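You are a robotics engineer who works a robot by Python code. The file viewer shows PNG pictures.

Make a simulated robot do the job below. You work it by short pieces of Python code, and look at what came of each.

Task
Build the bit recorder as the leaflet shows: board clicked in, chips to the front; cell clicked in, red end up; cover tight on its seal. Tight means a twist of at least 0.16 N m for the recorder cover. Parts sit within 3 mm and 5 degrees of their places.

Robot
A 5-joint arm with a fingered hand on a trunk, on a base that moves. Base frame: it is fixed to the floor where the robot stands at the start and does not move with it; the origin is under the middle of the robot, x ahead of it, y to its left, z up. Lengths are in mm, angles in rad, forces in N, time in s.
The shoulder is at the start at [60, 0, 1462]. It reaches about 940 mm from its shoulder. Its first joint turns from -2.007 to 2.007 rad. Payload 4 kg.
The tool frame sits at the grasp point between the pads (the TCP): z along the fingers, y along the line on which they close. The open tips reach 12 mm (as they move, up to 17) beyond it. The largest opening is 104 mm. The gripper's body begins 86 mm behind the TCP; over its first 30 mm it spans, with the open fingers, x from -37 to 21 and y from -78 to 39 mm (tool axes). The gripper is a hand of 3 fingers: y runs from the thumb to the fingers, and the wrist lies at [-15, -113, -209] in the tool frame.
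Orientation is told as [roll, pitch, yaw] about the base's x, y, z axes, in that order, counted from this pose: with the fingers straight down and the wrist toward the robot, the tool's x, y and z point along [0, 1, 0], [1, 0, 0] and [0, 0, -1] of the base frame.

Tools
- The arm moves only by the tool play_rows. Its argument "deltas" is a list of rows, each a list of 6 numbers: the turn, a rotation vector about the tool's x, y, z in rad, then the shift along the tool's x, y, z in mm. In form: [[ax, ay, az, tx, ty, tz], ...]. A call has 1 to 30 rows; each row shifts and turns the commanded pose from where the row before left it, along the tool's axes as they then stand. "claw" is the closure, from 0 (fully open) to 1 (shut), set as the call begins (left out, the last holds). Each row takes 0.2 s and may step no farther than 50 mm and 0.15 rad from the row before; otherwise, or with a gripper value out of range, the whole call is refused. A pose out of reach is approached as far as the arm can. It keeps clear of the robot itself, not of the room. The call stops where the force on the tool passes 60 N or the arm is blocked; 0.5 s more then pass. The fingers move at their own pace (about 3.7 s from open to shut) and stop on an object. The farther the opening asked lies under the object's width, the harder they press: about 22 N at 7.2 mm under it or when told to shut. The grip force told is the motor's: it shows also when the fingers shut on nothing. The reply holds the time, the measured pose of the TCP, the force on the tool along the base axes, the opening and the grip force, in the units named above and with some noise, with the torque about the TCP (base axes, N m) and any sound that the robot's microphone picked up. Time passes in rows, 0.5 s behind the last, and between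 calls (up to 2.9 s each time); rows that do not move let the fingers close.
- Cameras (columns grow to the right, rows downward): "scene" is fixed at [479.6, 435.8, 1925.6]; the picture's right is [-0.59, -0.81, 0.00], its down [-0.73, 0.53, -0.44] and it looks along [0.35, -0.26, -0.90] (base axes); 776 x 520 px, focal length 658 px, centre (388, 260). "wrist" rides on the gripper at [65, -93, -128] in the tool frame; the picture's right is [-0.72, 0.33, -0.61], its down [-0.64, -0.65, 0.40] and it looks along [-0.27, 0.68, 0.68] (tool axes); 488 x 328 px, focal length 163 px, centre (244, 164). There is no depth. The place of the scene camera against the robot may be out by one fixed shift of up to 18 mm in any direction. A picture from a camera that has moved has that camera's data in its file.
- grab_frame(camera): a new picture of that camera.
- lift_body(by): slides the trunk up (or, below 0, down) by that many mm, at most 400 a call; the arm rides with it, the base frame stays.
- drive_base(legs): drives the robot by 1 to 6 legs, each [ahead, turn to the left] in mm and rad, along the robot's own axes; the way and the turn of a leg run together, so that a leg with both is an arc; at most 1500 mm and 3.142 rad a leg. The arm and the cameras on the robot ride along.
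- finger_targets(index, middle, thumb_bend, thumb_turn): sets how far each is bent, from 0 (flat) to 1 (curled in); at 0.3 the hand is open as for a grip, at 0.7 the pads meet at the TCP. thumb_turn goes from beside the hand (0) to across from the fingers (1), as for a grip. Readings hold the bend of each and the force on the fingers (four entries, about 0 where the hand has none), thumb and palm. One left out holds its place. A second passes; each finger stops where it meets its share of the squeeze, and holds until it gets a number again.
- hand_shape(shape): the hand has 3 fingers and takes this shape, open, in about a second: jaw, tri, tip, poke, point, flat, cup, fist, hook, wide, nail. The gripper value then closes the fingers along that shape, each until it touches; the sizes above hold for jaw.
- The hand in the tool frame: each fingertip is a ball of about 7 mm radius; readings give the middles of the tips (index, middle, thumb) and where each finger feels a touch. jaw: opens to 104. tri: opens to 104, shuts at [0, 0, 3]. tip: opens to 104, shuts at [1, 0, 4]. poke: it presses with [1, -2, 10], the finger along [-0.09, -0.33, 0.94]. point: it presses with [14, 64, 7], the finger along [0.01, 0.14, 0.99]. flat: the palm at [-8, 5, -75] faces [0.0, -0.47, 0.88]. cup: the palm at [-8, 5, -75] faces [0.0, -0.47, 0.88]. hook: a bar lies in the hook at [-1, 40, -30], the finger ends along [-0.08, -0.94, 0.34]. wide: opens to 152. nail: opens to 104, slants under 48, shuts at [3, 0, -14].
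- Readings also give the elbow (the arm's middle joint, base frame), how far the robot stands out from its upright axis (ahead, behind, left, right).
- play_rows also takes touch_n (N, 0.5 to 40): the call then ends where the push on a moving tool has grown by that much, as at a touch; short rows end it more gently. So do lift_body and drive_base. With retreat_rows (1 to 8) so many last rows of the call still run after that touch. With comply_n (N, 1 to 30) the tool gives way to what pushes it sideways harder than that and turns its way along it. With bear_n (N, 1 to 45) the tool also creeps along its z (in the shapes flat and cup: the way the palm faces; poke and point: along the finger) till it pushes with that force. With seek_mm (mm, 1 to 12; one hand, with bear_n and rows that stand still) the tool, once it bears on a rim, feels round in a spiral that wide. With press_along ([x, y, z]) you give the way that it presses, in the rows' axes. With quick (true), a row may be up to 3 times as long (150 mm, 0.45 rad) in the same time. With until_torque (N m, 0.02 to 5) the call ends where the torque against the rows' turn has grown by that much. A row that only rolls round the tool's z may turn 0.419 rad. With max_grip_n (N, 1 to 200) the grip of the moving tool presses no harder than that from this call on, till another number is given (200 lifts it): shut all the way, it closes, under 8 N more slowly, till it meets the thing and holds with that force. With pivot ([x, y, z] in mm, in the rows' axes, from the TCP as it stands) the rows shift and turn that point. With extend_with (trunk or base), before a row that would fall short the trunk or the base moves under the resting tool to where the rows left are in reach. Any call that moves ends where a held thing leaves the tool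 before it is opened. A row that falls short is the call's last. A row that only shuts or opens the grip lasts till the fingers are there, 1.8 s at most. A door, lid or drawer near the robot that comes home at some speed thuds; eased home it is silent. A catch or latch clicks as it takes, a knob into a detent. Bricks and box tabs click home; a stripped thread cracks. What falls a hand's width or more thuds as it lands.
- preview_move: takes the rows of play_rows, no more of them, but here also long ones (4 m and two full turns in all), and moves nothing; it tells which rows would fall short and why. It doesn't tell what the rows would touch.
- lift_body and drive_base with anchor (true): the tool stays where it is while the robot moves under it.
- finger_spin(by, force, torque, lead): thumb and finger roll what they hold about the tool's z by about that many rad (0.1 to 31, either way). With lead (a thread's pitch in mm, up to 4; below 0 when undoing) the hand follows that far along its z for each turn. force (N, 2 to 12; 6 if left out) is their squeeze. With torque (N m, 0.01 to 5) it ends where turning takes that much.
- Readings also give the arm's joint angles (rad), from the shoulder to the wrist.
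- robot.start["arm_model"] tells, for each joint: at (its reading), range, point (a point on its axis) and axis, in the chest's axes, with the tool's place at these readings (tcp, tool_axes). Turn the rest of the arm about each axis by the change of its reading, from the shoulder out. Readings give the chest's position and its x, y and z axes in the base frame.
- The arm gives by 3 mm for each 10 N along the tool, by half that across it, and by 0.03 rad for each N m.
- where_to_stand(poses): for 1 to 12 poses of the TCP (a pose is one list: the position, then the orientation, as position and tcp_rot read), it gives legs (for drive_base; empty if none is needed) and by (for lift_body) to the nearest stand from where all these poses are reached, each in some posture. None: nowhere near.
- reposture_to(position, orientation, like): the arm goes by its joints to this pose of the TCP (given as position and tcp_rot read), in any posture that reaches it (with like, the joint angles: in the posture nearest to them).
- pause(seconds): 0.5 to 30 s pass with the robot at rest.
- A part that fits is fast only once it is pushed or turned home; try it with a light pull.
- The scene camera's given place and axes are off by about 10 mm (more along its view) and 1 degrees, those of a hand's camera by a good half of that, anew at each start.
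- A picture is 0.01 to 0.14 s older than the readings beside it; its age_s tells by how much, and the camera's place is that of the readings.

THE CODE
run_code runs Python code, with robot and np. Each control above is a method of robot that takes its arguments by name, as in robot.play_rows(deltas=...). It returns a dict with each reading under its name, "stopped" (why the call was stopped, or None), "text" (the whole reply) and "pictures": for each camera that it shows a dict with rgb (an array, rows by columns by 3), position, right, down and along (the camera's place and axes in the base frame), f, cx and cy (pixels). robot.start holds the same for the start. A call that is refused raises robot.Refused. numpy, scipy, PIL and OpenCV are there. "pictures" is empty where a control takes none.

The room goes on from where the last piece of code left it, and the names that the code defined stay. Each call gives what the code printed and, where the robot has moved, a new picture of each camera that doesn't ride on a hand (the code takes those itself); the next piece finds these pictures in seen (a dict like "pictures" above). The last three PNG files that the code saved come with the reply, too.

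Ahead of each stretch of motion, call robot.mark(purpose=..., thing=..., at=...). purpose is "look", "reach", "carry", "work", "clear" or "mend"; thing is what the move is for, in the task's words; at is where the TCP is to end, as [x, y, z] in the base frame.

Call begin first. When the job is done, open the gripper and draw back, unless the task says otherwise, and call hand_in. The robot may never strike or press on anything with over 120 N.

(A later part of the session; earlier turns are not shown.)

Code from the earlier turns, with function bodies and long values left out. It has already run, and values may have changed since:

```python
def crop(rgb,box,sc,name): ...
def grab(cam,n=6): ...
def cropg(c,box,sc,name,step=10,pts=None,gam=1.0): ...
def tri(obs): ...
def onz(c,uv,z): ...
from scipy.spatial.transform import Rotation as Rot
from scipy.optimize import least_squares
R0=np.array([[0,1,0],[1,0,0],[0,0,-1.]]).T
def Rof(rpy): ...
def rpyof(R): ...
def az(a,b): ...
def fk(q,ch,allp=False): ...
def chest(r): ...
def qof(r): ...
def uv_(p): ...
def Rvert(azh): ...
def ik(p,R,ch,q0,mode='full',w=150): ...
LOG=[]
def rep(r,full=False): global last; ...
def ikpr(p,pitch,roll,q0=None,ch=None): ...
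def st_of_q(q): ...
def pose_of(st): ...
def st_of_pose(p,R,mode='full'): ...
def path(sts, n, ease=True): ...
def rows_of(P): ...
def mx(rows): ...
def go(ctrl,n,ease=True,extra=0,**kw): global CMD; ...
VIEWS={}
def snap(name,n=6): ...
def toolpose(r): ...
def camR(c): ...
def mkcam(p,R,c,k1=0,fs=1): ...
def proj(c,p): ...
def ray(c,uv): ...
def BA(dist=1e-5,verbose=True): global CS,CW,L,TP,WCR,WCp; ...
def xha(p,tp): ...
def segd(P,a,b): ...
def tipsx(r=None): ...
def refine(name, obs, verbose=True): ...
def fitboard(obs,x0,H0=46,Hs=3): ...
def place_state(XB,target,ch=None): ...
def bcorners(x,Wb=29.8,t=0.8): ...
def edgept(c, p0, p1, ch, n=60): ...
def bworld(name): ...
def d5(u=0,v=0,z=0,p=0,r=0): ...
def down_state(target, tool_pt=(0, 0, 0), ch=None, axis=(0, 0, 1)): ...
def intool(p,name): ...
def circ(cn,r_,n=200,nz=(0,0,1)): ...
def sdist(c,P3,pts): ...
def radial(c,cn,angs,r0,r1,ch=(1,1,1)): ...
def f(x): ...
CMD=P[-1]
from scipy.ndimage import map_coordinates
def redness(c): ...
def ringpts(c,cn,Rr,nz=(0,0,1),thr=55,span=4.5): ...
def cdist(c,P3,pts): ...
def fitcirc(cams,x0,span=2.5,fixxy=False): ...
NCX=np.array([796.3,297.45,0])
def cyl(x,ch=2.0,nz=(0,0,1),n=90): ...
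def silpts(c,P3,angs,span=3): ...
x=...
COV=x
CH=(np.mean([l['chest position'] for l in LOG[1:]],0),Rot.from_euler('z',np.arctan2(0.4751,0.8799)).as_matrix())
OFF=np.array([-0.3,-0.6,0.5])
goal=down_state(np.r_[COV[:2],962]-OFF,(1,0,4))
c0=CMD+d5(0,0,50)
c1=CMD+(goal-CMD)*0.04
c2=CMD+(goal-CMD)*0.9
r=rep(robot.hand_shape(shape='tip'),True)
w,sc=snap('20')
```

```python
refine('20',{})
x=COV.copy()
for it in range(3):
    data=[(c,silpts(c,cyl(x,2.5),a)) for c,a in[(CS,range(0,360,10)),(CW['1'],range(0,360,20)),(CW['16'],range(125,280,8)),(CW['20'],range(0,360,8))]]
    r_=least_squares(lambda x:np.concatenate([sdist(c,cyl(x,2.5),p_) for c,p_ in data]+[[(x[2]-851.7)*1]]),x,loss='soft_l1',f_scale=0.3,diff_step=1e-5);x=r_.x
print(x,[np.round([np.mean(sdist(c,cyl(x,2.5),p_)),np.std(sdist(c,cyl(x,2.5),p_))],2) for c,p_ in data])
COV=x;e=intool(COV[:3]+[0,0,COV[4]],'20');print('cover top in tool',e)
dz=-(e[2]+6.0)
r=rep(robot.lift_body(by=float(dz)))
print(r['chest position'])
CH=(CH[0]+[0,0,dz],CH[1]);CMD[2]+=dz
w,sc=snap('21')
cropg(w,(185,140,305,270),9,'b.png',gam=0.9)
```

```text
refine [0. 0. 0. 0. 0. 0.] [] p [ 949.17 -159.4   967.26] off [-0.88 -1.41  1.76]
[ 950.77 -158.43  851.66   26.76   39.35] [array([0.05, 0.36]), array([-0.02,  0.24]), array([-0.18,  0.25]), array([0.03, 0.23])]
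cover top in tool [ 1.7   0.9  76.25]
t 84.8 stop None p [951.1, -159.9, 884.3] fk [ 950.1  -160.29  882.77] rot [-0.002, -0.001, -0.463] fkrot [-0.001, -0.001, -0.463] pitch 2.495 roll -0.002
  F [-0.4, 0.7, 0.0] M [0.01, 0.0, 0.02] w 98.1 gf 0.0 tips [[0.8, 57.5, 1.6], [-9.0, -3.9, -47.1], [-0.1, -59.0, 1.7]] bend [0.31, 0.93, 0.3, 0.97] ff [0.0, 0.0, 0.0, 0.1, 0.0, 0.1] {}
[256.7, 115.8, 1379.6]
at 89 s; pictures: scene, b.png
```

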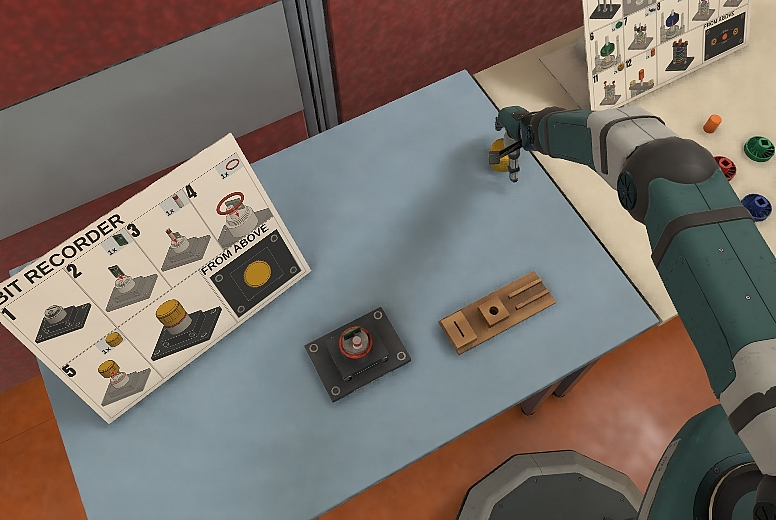

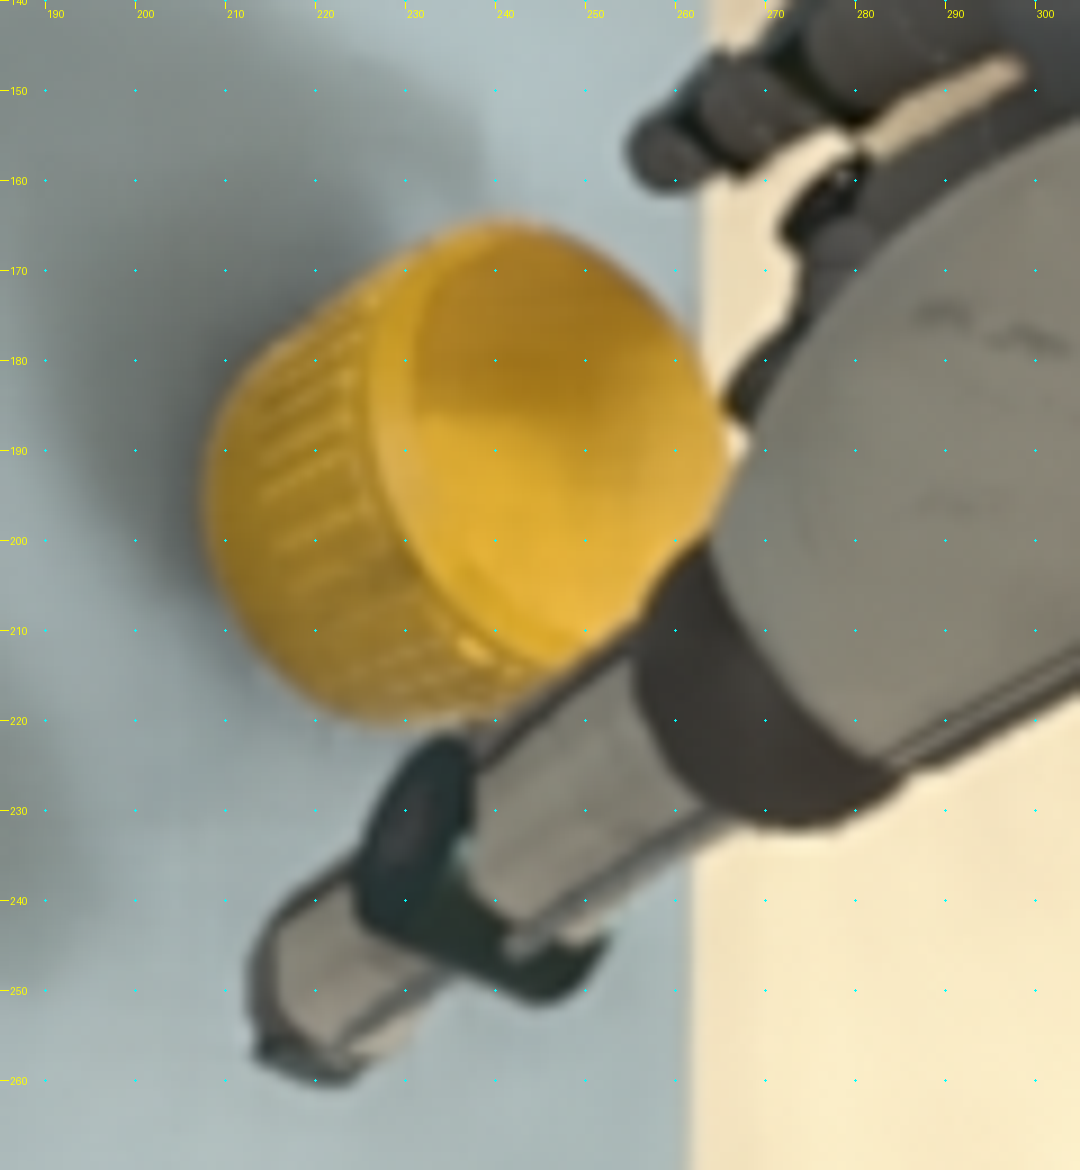

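```python
refine('21',{})
c=CW['21'];x=COV[:2].copy()
for it in range(3):
    mk=lambda x:cyl(np.r_[x,COV[2:]],2.5)
    p_=silpts(c,mk(x),range(95,345,6))
    r_=least_squares(lambda x:sdist(c,mk(x),p_),x,loss='soft_l1',f_scale=0.3,diff_step=1e-5);x=r_.x
e=intool(np.r_[x,891],'21');print(x,e,np.mean(r_.fun),np.std(r_.fun))
dlt=TP['21'][1]@np.array([e[0]-0.4,e[1]-0,0]);print(dlt)
assert np.linalg.norm(dlt)<5
r=go([CMD+np.r_[dlt,0,0]],2,ease=False,extra=8,claw=1.0,max_grip_n=12)
w,sc=snap('22')
cropg(w,(185,140,305,270),9,'b.png',gam=0.9)
```

```text
refine [0. 0. 0. 0. 0. 0.] [] p [ 950.77 -160.03  883.79] off [ 0.71 -2.03  0.53]
[ 951.69 -157.85] [ 2.35 -0.15 -7.21] -0.19604720803659903 0.3698575842766545
[ 0.74  1.81 -0.  ]
t 93.0 stop None p [951.1, -157.4, 885.2] fk [ 952.45 -158.14  884.68] rot [-0.001, -0.001, -0.463] fkrot [0.0, -0.004, -0.461] pitch 2.492 roll 0.000
  F [0.5, 0.1, -0.2] M [0.0, -0.02, -0.01] w 50.3 gf 11.8 tips [[-0.8, 31.7, 4.1], [-9.0, -3.9, -47.1], [0.2, -32.5, 3.2]] bend [0.51, 0.93, 0.5, 1.0] ff [1.6, 0.0, 0.0, 0.0, 1.3, 0.0] {'mean force': [0.11, -0.18, 0.09], 'touch': [[0.1, 25.9, 3.5], None, [0.1, -26.4, 3.1]], "joints allow a turn about the tool's z of": [0.0, 0.0]}
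  cmd [ 950.8  -156.18  883.25    2.5    -0.  ]
at 93 s; pictures: scene, b.png
```

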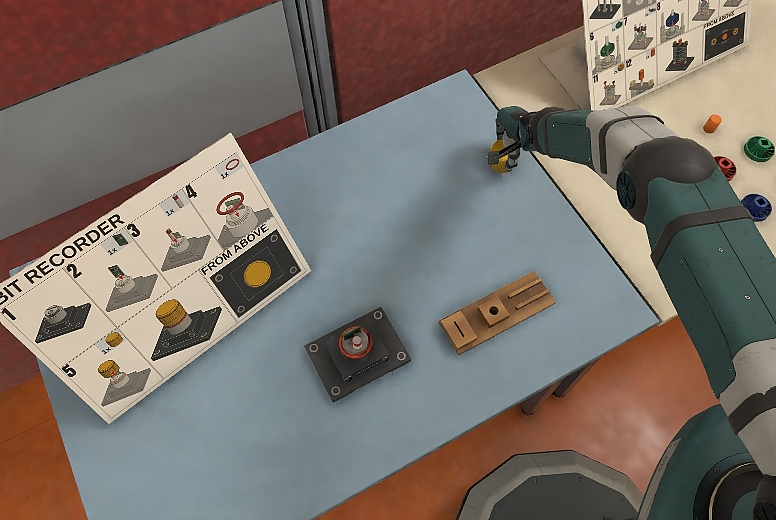

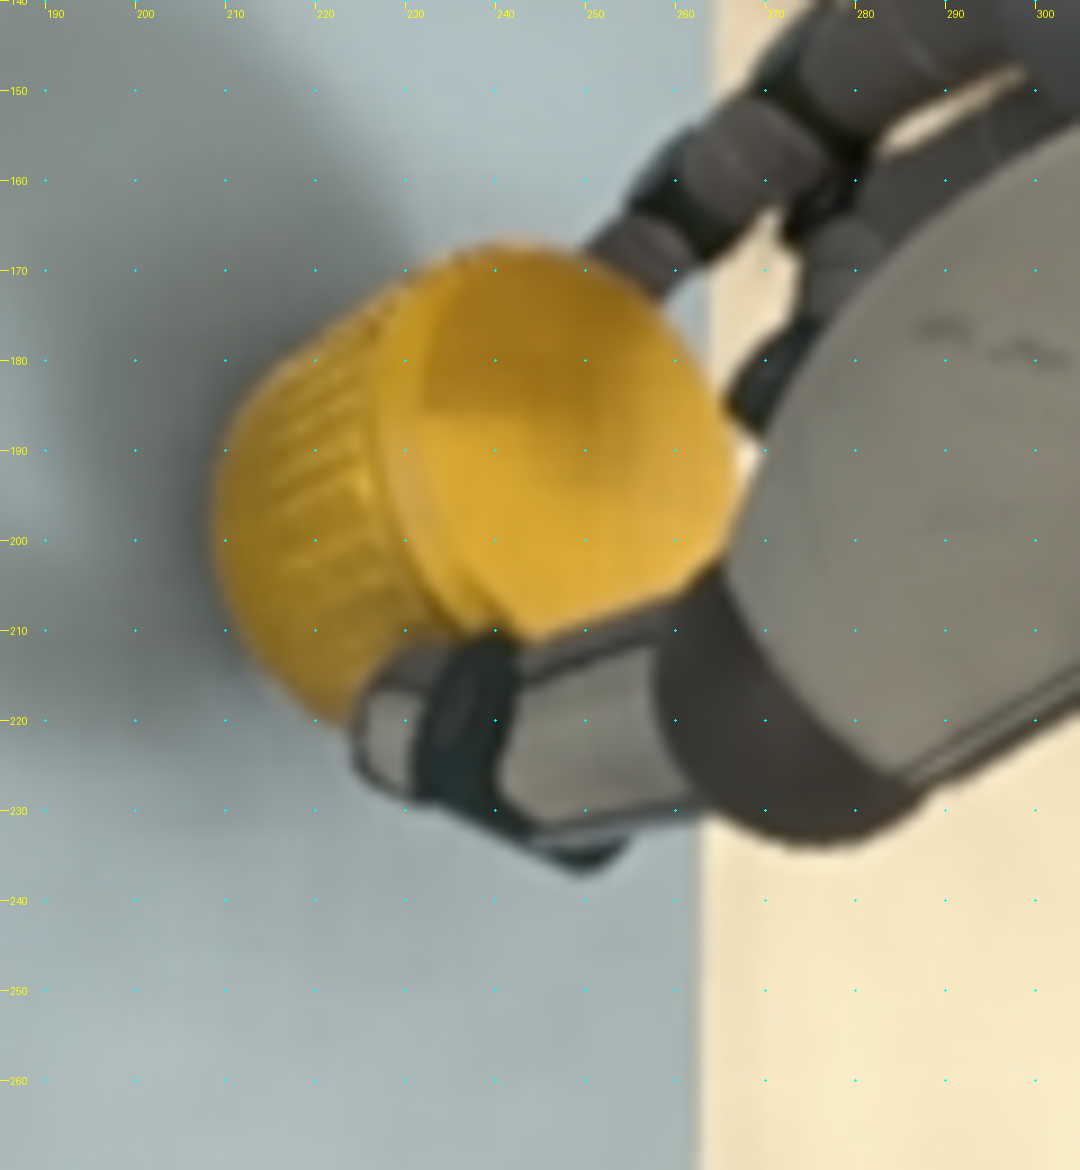

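```python
robot.mark(purpose='carry',thing='cover',at=[796,297,955])
r=go([CMD+d5(0,0,20)],5)
w,sc=snap('22')
cropg(w,(185,140,305,270),9,'b.png',gam=0.9)
```

```text
t 94.5 stop None p [950.8, -157.5, 902.9] fk [ 952.14 -157.96  902.69] rot [0.001, -0.001, -0.459] fkrot [0.001, -0.001, -0.463] pitch 2.494 roll 0.002
  F [0.3, -0.6, -0.8] M [0.0, 0.0, 0.01] w 46.0 gf 12.2 tips [[-0.8, 29.8, 3.2], [-9.0, -2.3, -58.7], [0.0, -31.9, 2.7]] bend [0.52, 1.0, 0.53, 1.0] ff [11.0, 0.0, 0.1, 0.0, 11.0, 0.0] {'touch': [[-1.3, 26.2, 4.3], None, [-0.1, -26.9, 3.1]], "joints allow a turn about the tool's z of": [0.0, 0.0]}
  cmd [ 950.8  -156.18  903.25    2.5    -0.  ]
at 94 s; pictures: scene, b.png
```

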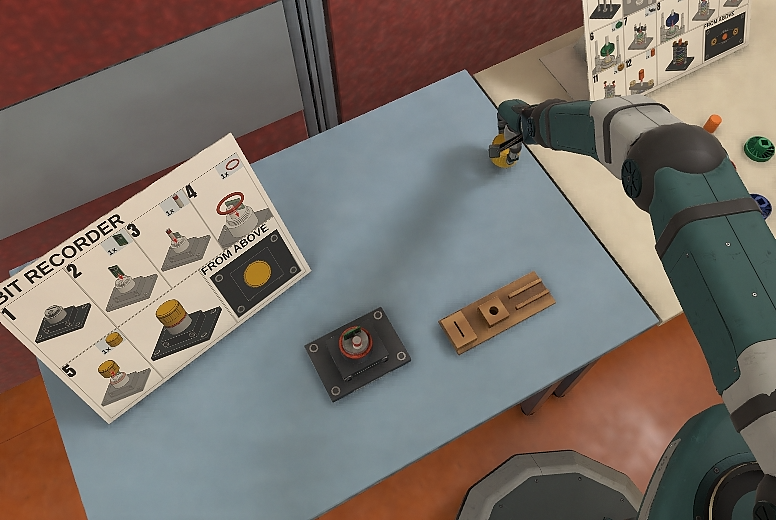

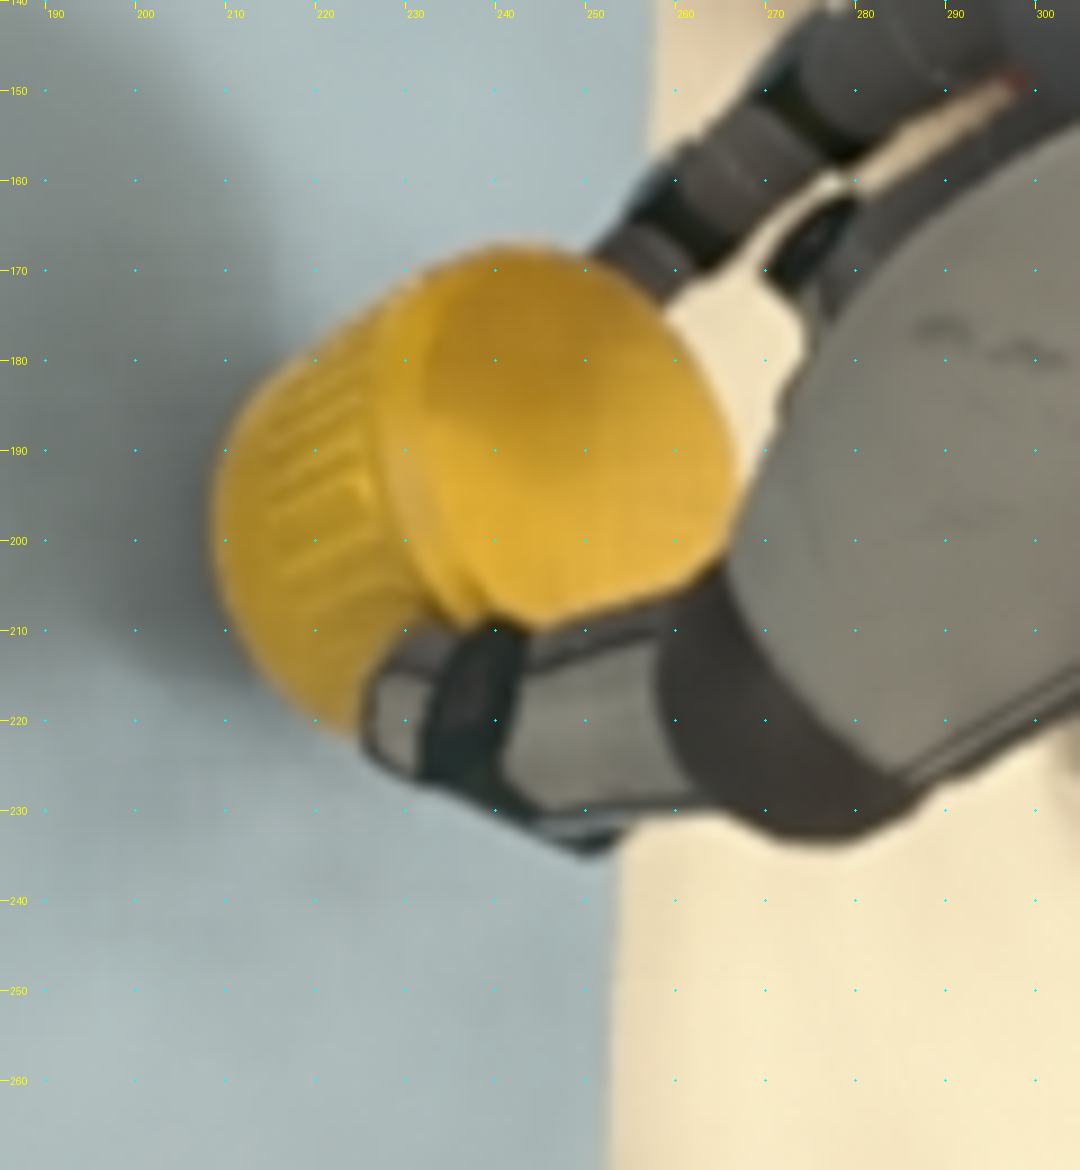

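```python
OFF=np.array([0.3,-1.3,0.5])
goal=down_state(NCX+[0,0,954]-OFF,(0,-0.5,33))
c1=CMD+(goal-CMD)*0.2;c1[2]=1000
c2=goal+d5(0,0,28)
for st in path([CMD,c1,c2,goal],22)[12:]:
    p,R=pose_of(st);print(uv_(p+R@[0,-0.5,33]-NCX))
r=go([c1,c2,goal],22)
w,sc=snap('23')
cropg(w,(130,140,290,290),7,'b.png',gam=0.9,step=5)
cropg(sc,(325,305,390,365),18,'c.png',gam=0.8,step=5)
```

```text
[  96.92 -193.29  972.86]
[  83.04 -165.57  974.45]
[  69.15 -137.83  975.35]
[  55.25 -110.08  975.74]
[ 41.36 -82.34 975.41]
[ 27.84 -55.32 974.03]
[ 16.6  -32.88 971.46]
[  8.01 -15.71 967.62]
[  2.25  -4.2  962.36]
[ -0.23   0.77 956.36]
[ -0.47   1.25 953.5 ]
t 99.2 stop None p [795.0, 296.3, 986.4] fk [797.17 296.7  986.74] rot [0.001, -0.002, 0.274] fkrot [0.001, -0.003, 0.271] pitch 2.493 roll 0.002
  F [0.3, 0.5, -1.1] M [0.0, -0.01, -0.02] w 45.9 gf 12.3 tips [[-0.8, 29.8, 3.2], [-9.0, -2.3, -58.7], [0.0, -31.9, 2.7]] bend [0.52, 1.0, 0.52, 1.0] ff [10.9, 0.0, 0.0, 0.0, 11.0, 0.0] {'touch': [[-1.0, 26.7, 4.1], None, [-0.5, -26.1, 3.2]], "joints allow a turn about the tool's z of": [0.0, 0.0]}
  cmd [796.48 298.89 986.5    2.5   -0.  ]
at 99 s; pictures: scene, b.png, c.png
```

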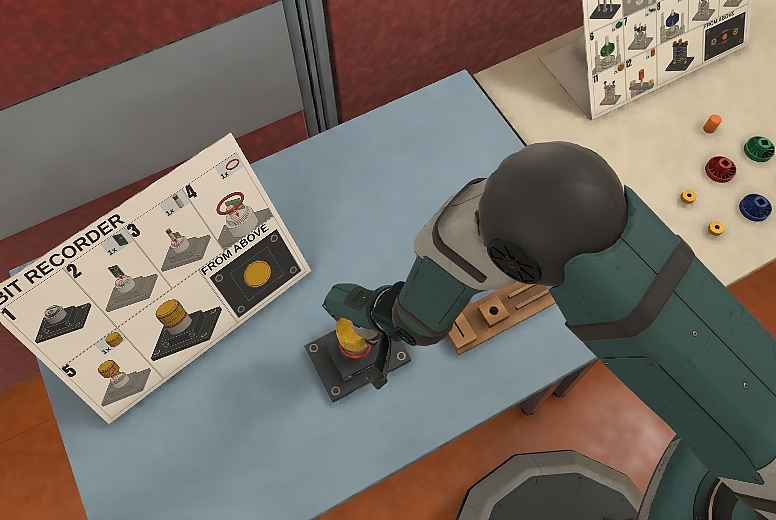

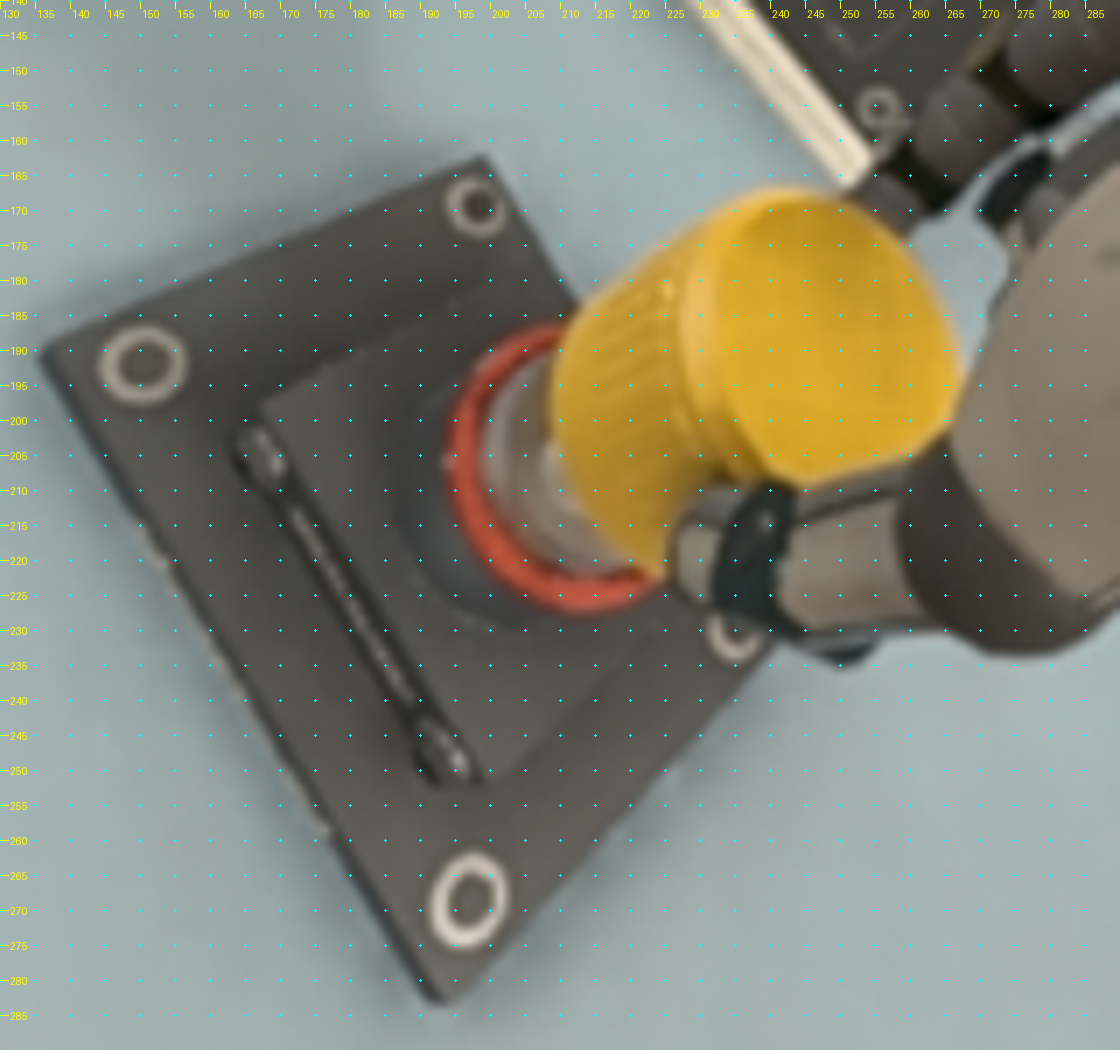

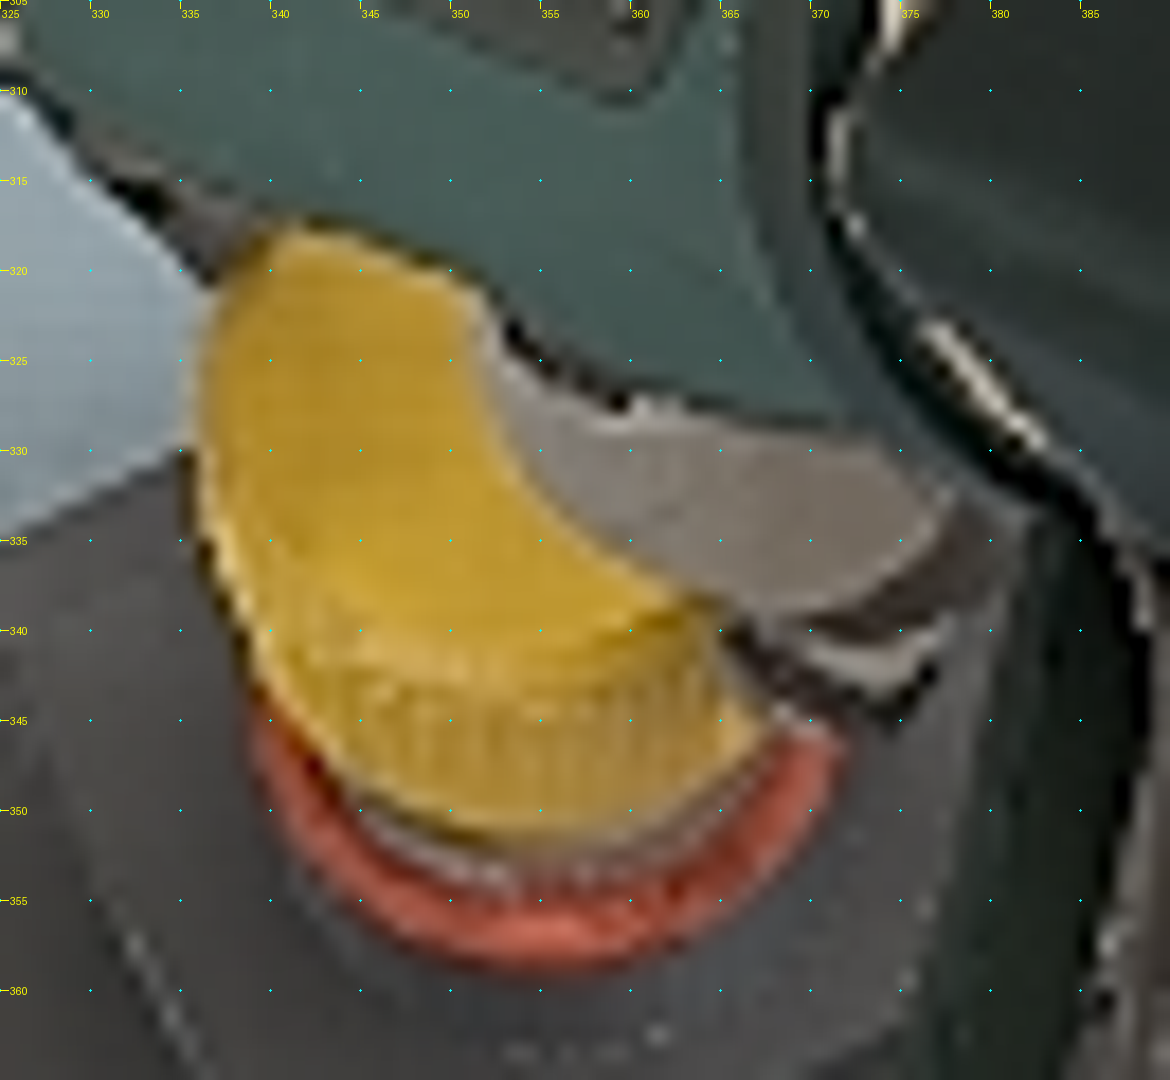

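```python
refine('23',{'bBL':(197.9,169.4),'bFL':(150.3,192.1),'bFR':(197,268.5)})
def fitcover(name,zb,aw,as_):
    c1=CW[name];c2=dict(CS,rgb=VIEWS[name]['s']['rgb']);out=[]
    for cs in([(c1,aw)],[(c2,as_)],[(c1,aw),(c2,as_)]):
        x=np.r_[NCX[:2],26.6];mk=lambda x:cyl(np.r_[x[:2],zb,x[2],39.3],2.5)
        for it in range(3):
            data=[(c,silpts(c,mk(x),a,2.2)) for c,a in cs]
            r_=least_squares(lambda x:np.concatenate([sdist(c,mk(x),p_) for c,p_ in data]+[[(x[2]-26.5)*0.5]]),x,loss='soft_l1',f_scale=0.3,diff_step=1e-5);x=r_.x
        print(uv_(np.r_[x[:2],zb]-NCX),x[2],np.std(r_.fun),intool(np.r_[x[:2],zb],name));out.append(x)
    return out
zb=TP['23'][0][2]-33
o=fitcover('23',zb,list(range(120,285,5))+list(range(325,365,5)),list(range(55,215,6)))
```

```text
refine [ 0.05  0.52  0.22  0.38 -0.07 -0.23] [ 0.15 -0.12 -0.13 -0.23 -0.06  0.09] p [795.77 296.96 986.73] off [-0.71 -1.93  0.23]
[ -1.5   -1.27 953.73] 26.654529205759765 0.218433968915617 [-0.29 -1.33 33.  ]
[ -2.22  -0.36 953.73] 26.294924974999113 0.24762151750715694 [ 0.84 -1.63 33.  ]
[ -1.6   -1.19 953.73] 26.694288126937348 0.2917849254125225 [-0.18 -1.38 33.  ]
at 99 s; pictures: none, as the robot has not moved
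```

```python
r=go([CMD+d5(1.3,1.0,-6),CMD+d5(1.3,1.0,-27)],8,touch_n=2.5)
w,sc=snap('24')
def findbolts(name):
    refine(name,{},False);c=CW[name];img=c['rgb'].mean(2);o={}
    for n in('bBL','bFL','bFR'):
        Q=proj(c,circ(L[n],6.0,48))
        from scipy.optimize import minimize
        sc_=lambda d:-np.log(map_coordinates(img,[Q[:,1]+d[1]-.5,Q[:,0]+d[0]-.5],order=3)).mean()
        d=minimize(sc_,[0.01,0.01],method='Nelder-Mead',options=dict(initial_simplex=[[0,0],[.6,0],[0,.6]])).x;o[n]=proj(c,L[n])+d
    refine(name,o)
findbolts('24')
o=fitcover('24',TP['24'][0][2]-33,list(range(120,285,5))+list(range(325,365,5)),list(range(55,215,6)))
cropg(w,(180,150,280,245),11,'b.png',gam=0.9,step=5)
cropg(sc,(325,305,390,365),16,'c.png',gam=0.8,step=5)
```

```text
t 101.0 stop None p [797.7, 299.6, 960.3] fk [799.1  298.3  959.51] rot [0.003, -0.003, 0.274] fkrot [0.001, -0.002, 0.273] pitch 2.494 roll 0.002
  F [-0.5, 0.6, -1.4] M [-0.02, 0.01, 0.02] w 45.9 gf 12.3 tips [[-0.8, 29.8, 3.2], [-9.0, -2.3, -58.7], [0.0, -31.9, 2.7]] bend [0.52, 1.0, 0.52, 1.0] ff [11.0, 0.0, 0.0, 0.1, 11.1, 0.0] {'touch': [[-1.0, 26.3, 4.1], None, [0.0, -26.7, 3.0]], "joints allow a turn about the tool's z of": [0.0, 0.0]}
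  cmd [797.91 299.7  959.5    2.5   -0.  ]
refine [ 0.01 -0.1   0.14 -0.02 -0.05 -0.01] [ 0.15 -0.08 -0.07  0.04  0.02  0.03] p [798.17 299.07 960.18] off [ 0.27 -0.63  0.68]
[  0.54   1.35 927.18] 26.637107563654915 0.2901433742277454 [-0.1  -1.29 33.  ]
[ -1.75  -0.29 927.18] 28.63348289916628 0.4062008175040707 [-0.69 -4.04 32.99]
[  0.28   1.34 927.18] 26.689864384758167 0.49325486423261306 [-0.   -1.53 33.  ]
at 101 s; pictures: scene, b.png, c.png
```

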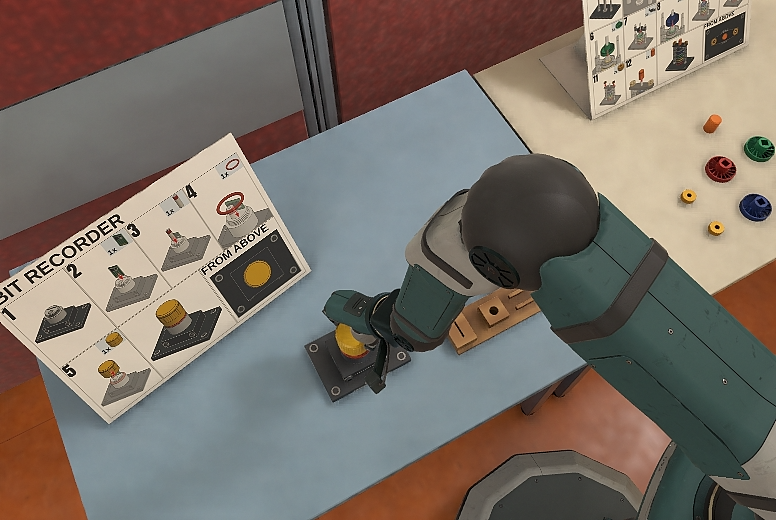

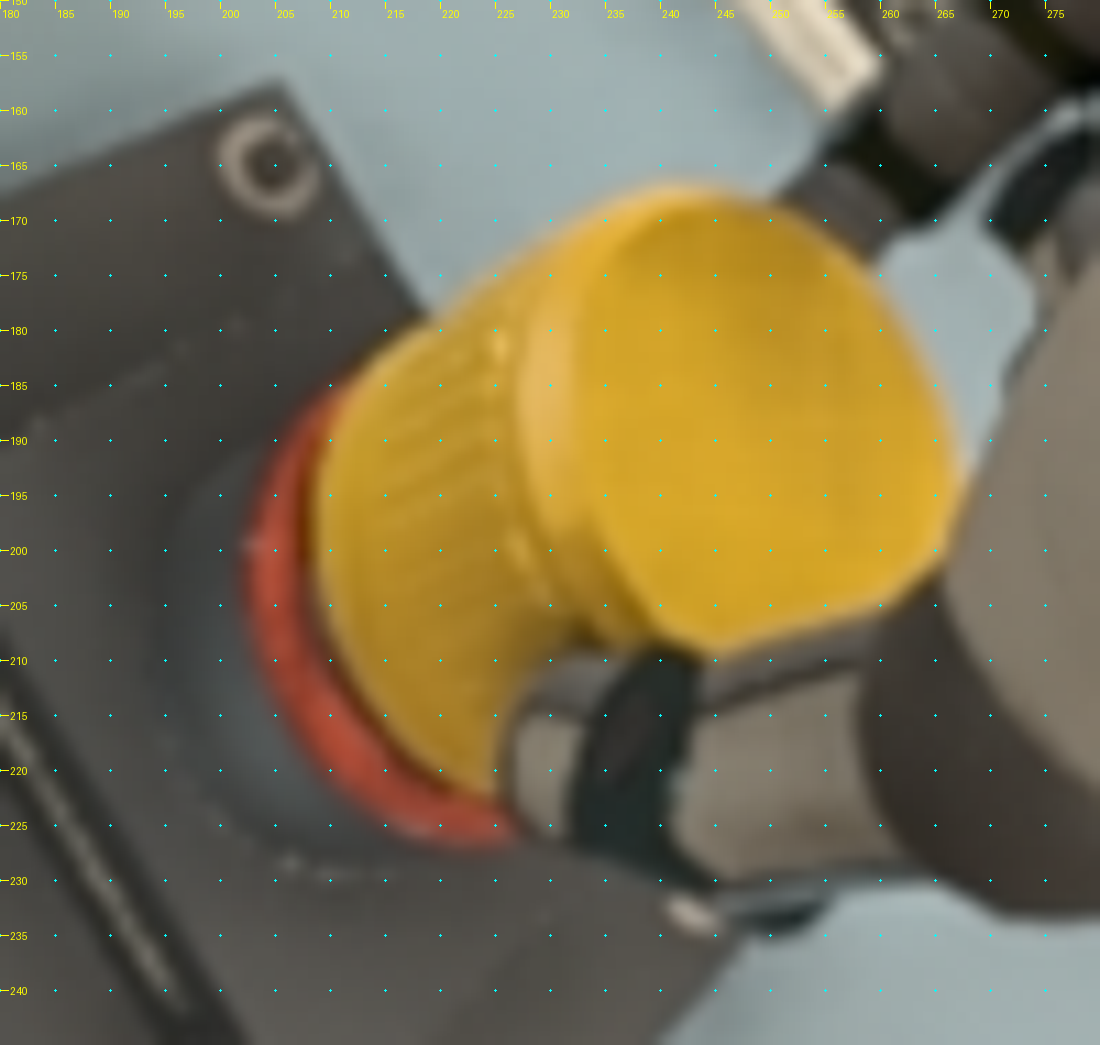

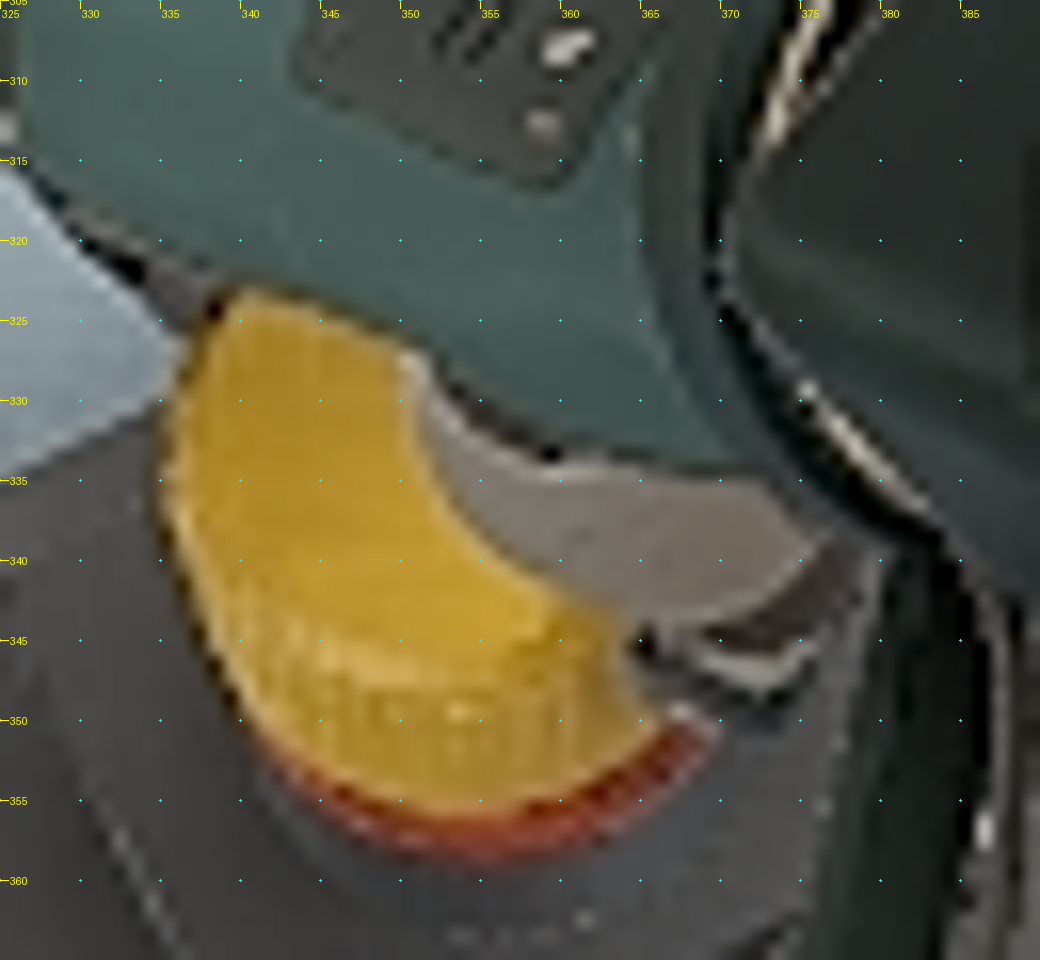

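```python
def silpts(c,P3,angs,span=3):
    Q=proj(c,P3);cn=(Q.max(0)+Q.min(0))/2;out=[]
    for a in np.radians(angs):
        d=np.array([np.cos(a),np.sin(a)]);rr=np.arange(1,80,0.1);sd=sdist(c,P3,cn+rr[:,None]*d);r0=rr[np.argmin(abs(sd))]
        out.append(edgept(c,cn+d*(r0-span),cn+d*(r0+span),(0,1,-1)))
    return np.array(out)
r=go([CMD+d5(-0.3,-1.3,-1),CMD+d5(-0.3,-1.3,-10)],10,ease=False,extra=2,touch_n=3)
w,sc=snap('25')
findbolts('25')
o=fitcover('25',TP['25'][0][2]-33,list(range(120,285,5))+list(range(325,365,5)),list(range(55,215,6)))
cropg(w,(180,150,280,245),11,'b.png',gam=0.9,step=5)
cropg(sc,(325,305,390,365),16,'c.png',gam=0.8,step=5)
```

```text
t 102.3 stop stopped in row 4: the force on the tool changed by as much as was asked; the commanded pose now lies on the row's line, as far along as the tool got p [797.7, 296.5, 958.2] fk [797.96 297.22 957.04] rot [0.001, -0.002, 0.274] fkrot [-0.0, -0.002, 0.273] pitch 2.494 roll 0.000
  F [-1.0, 3.5, -2.7] M [0.06, 0.0, 0.0] w 46.0 gf 12.0 tips [[-0.8, 29.8, 3.2], [-9.0, -2.3, -58.7], [0.0, -31.9, 2.7]] bend [0.52, 1.0, 0.52, 1.0] ff [11.2, 0.1, 0.0, 0.1, 11.1, 0.0] {'touch': [[0.0, 25.3, 3.8], None, [0.2, -27.1, 2.9]], "joints allow a turn about the tool's z of": [0.0, 0.0], 'stopped in row 4': "the force on the tool changed by as much as was asked; the commanded pose now lies on the row's line, as far along as the tool got"}
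  cmd [797.46 297.93 957.37   2.49   0.  ]
refine [-0.48  0.88 -0.22  0.41  0.1   0.  ] [ 0.05 -0.14 -0.25  0.03 -0.16 -0.09] p [797.31 297.62 957.6 ] off [-0.16 -0.31  0.22]
[ -1.35   0.11 924.6 ] 26.721590335724308 0.1654502758702763 [ 0.73 -2.26 33.  ]
[ -1.13   0.29 924.6 ] 26.882396841489626 0.12099006274160626 [ 0.8  -1.99 33.  ]
[ -1.27   0.17 924.6 ] 26.77838951576887 0.1831770890271085 [ 0.75 -2.17 33.  ]
at 102 s; pictures: scene, b.png, c.png
```

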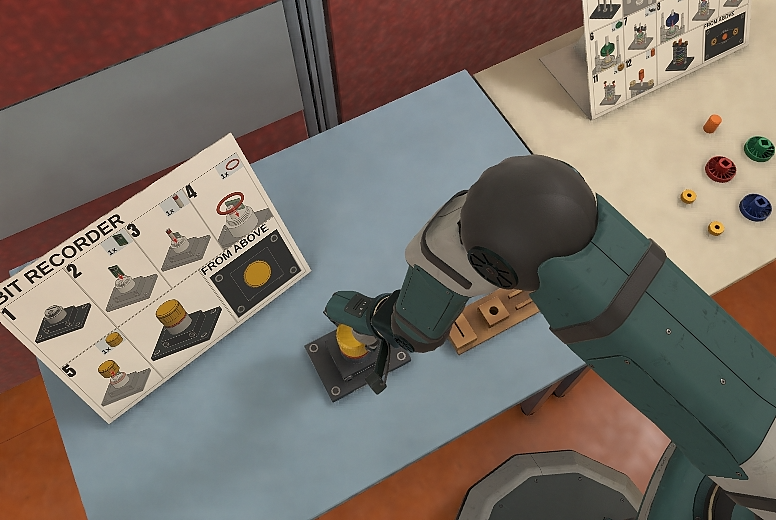

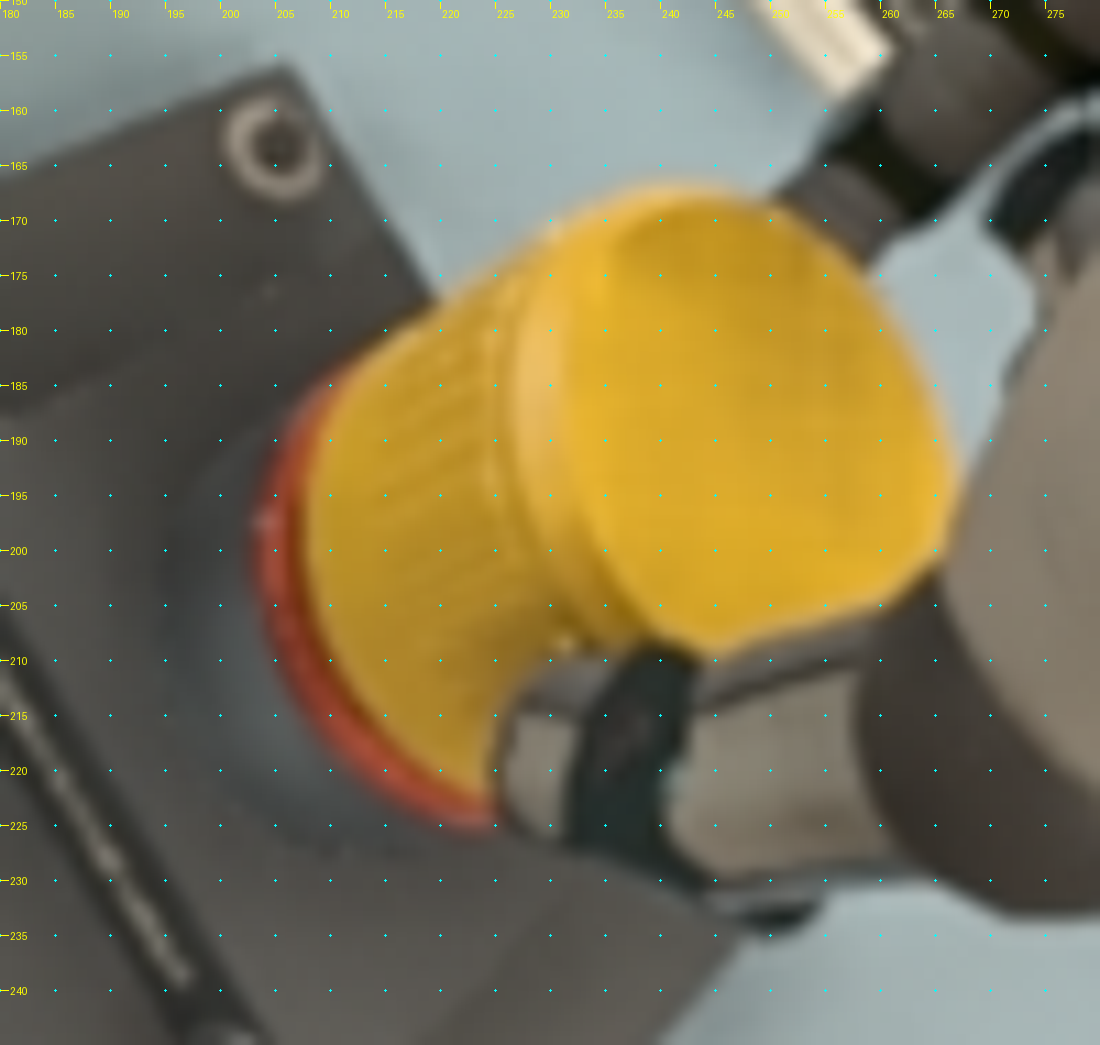

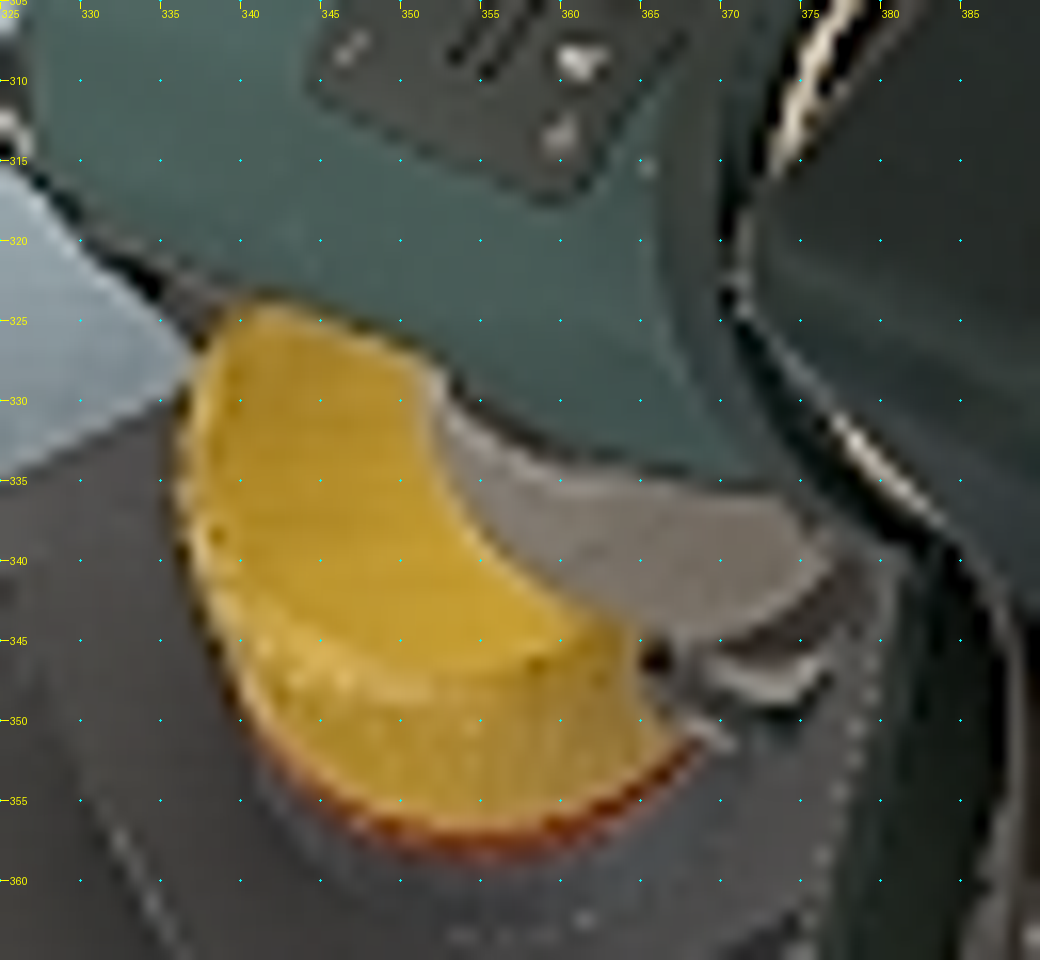

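```python
robot.mark(purpose='work',thing='cover',at=(CMD+d5(0,0,-7))[:3].tolist())
r=rep(robot.finger_spin(by=6.28,force=8,lead=3.0),True)
w,sc=snap('26')
findbolts('26')
def coverz(name):
    c1=CW[name];c2=dict(CS,rgb=VIEWS[name]['s']['rgb']);out=[]
    for c,a in[(c1,list(range(130,285,5))+list(range(325,360,5))),(c2,range(70,170,6))]:
        x=np.r_[TP[name][0][2]-34];mk=lambda x:cyl(np.r_[NCX[:2],x[0],26.7,39.3],2.5)
        for it in range(4):
            p_=silpts(c,mk(x),a,2.5);r_=least_squares(lambda x:sdist(c,mk(x),p_),x,loss='soft_l1',f_scale=0.3,diff_step=1e-5);x=r_.x
        out.append((x[0],np.std(r_.fun)))
    print('cover bottom z',np.array(out).ravel())
coverz('25');coverz('26')
cropg(w,(180,150,280,245),11,'b.png',gam=0.9,step=5)
cropg(sc,(325,305,390,365),16,'c.png',gam=0.8,step=5)
```

```text
time_s: 126.7
position: [796.5, 296.7, 955.8]
tcp_rot: [0.001, -0.002, 0.272]
contact_force: [0.1, 0.0, -0.4]
moment: [0.03, -0.02, 0.03]
gripper_width: 69.9
gripper_force: 0.0
shape: tip
bend: [0.5, 0.96, 0.37, 1.0]
finger forces: [0.0, 0.0, 0.0, 0.0, 0.2, 0.1]
fingertips: [[11.0, 32.2, 4.2], [-8.0, -1.4, -51.9], [-9.8, -32.7, 3.4]]
joint angles: [0.223, 1.068, 0.0, 1.944, 0.0, -0.517, 0.0]
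elbow: [611.3, 230.5, 1508.3]
trunk travel left (down, up): [-893.0, 97.0]
robot x, y, heading: [255.9, 113.8, 0.496]
stands out: [619.0, 286.0, 326.0, 326.0]
chest position: [256.0, 115.7, 1379.8]
chest axes: [[0.8799, 0.4752, -0.0001], [-0.4752, 0.8799, 0.0], [0.0, 0.0001, 1.0]]
fingers rolled: 6.301
strokes: 12
t 126.7 stop None p [796.5, 296.7, 955.8] fk [797.85 296.21 954.57] rot [0.001, -0.002, 0.272] fkrot [0.0, -0.001, 0.272] pitch 2.495 roll 0.000
  F [0.1, 0.0, -0.4] M [0.03, -0.02, 0.03] w 69.9 gf 0.0 tips [[11.0, 32.2, 4.2], [-8.0, -1.4, -51.9], [-9.8, -32.7, 3.4]] bend [0.5, 0.96, 0.37, 1.0] ff [0.0, 0.0, 0.0, 0.0, 0.2, 0.1] {'fingers rolled': 6.301, 'strokes': 12}
refine [ 0.45  0.45  0.11  0.25 -0.26 -0.03] [ 0.11 -0.15 -0.04  0.02 -0.04 -0.15] p [797.4  296.98 955.5 ] off [-0.06 -0.94 -1.87]
cover bottom z [922.75   0.19 920.16   0.12]
cover bottom z [919.94   0.2  917.98   0.18]
at 127 s; pictures: scene, b.png, c.png
```

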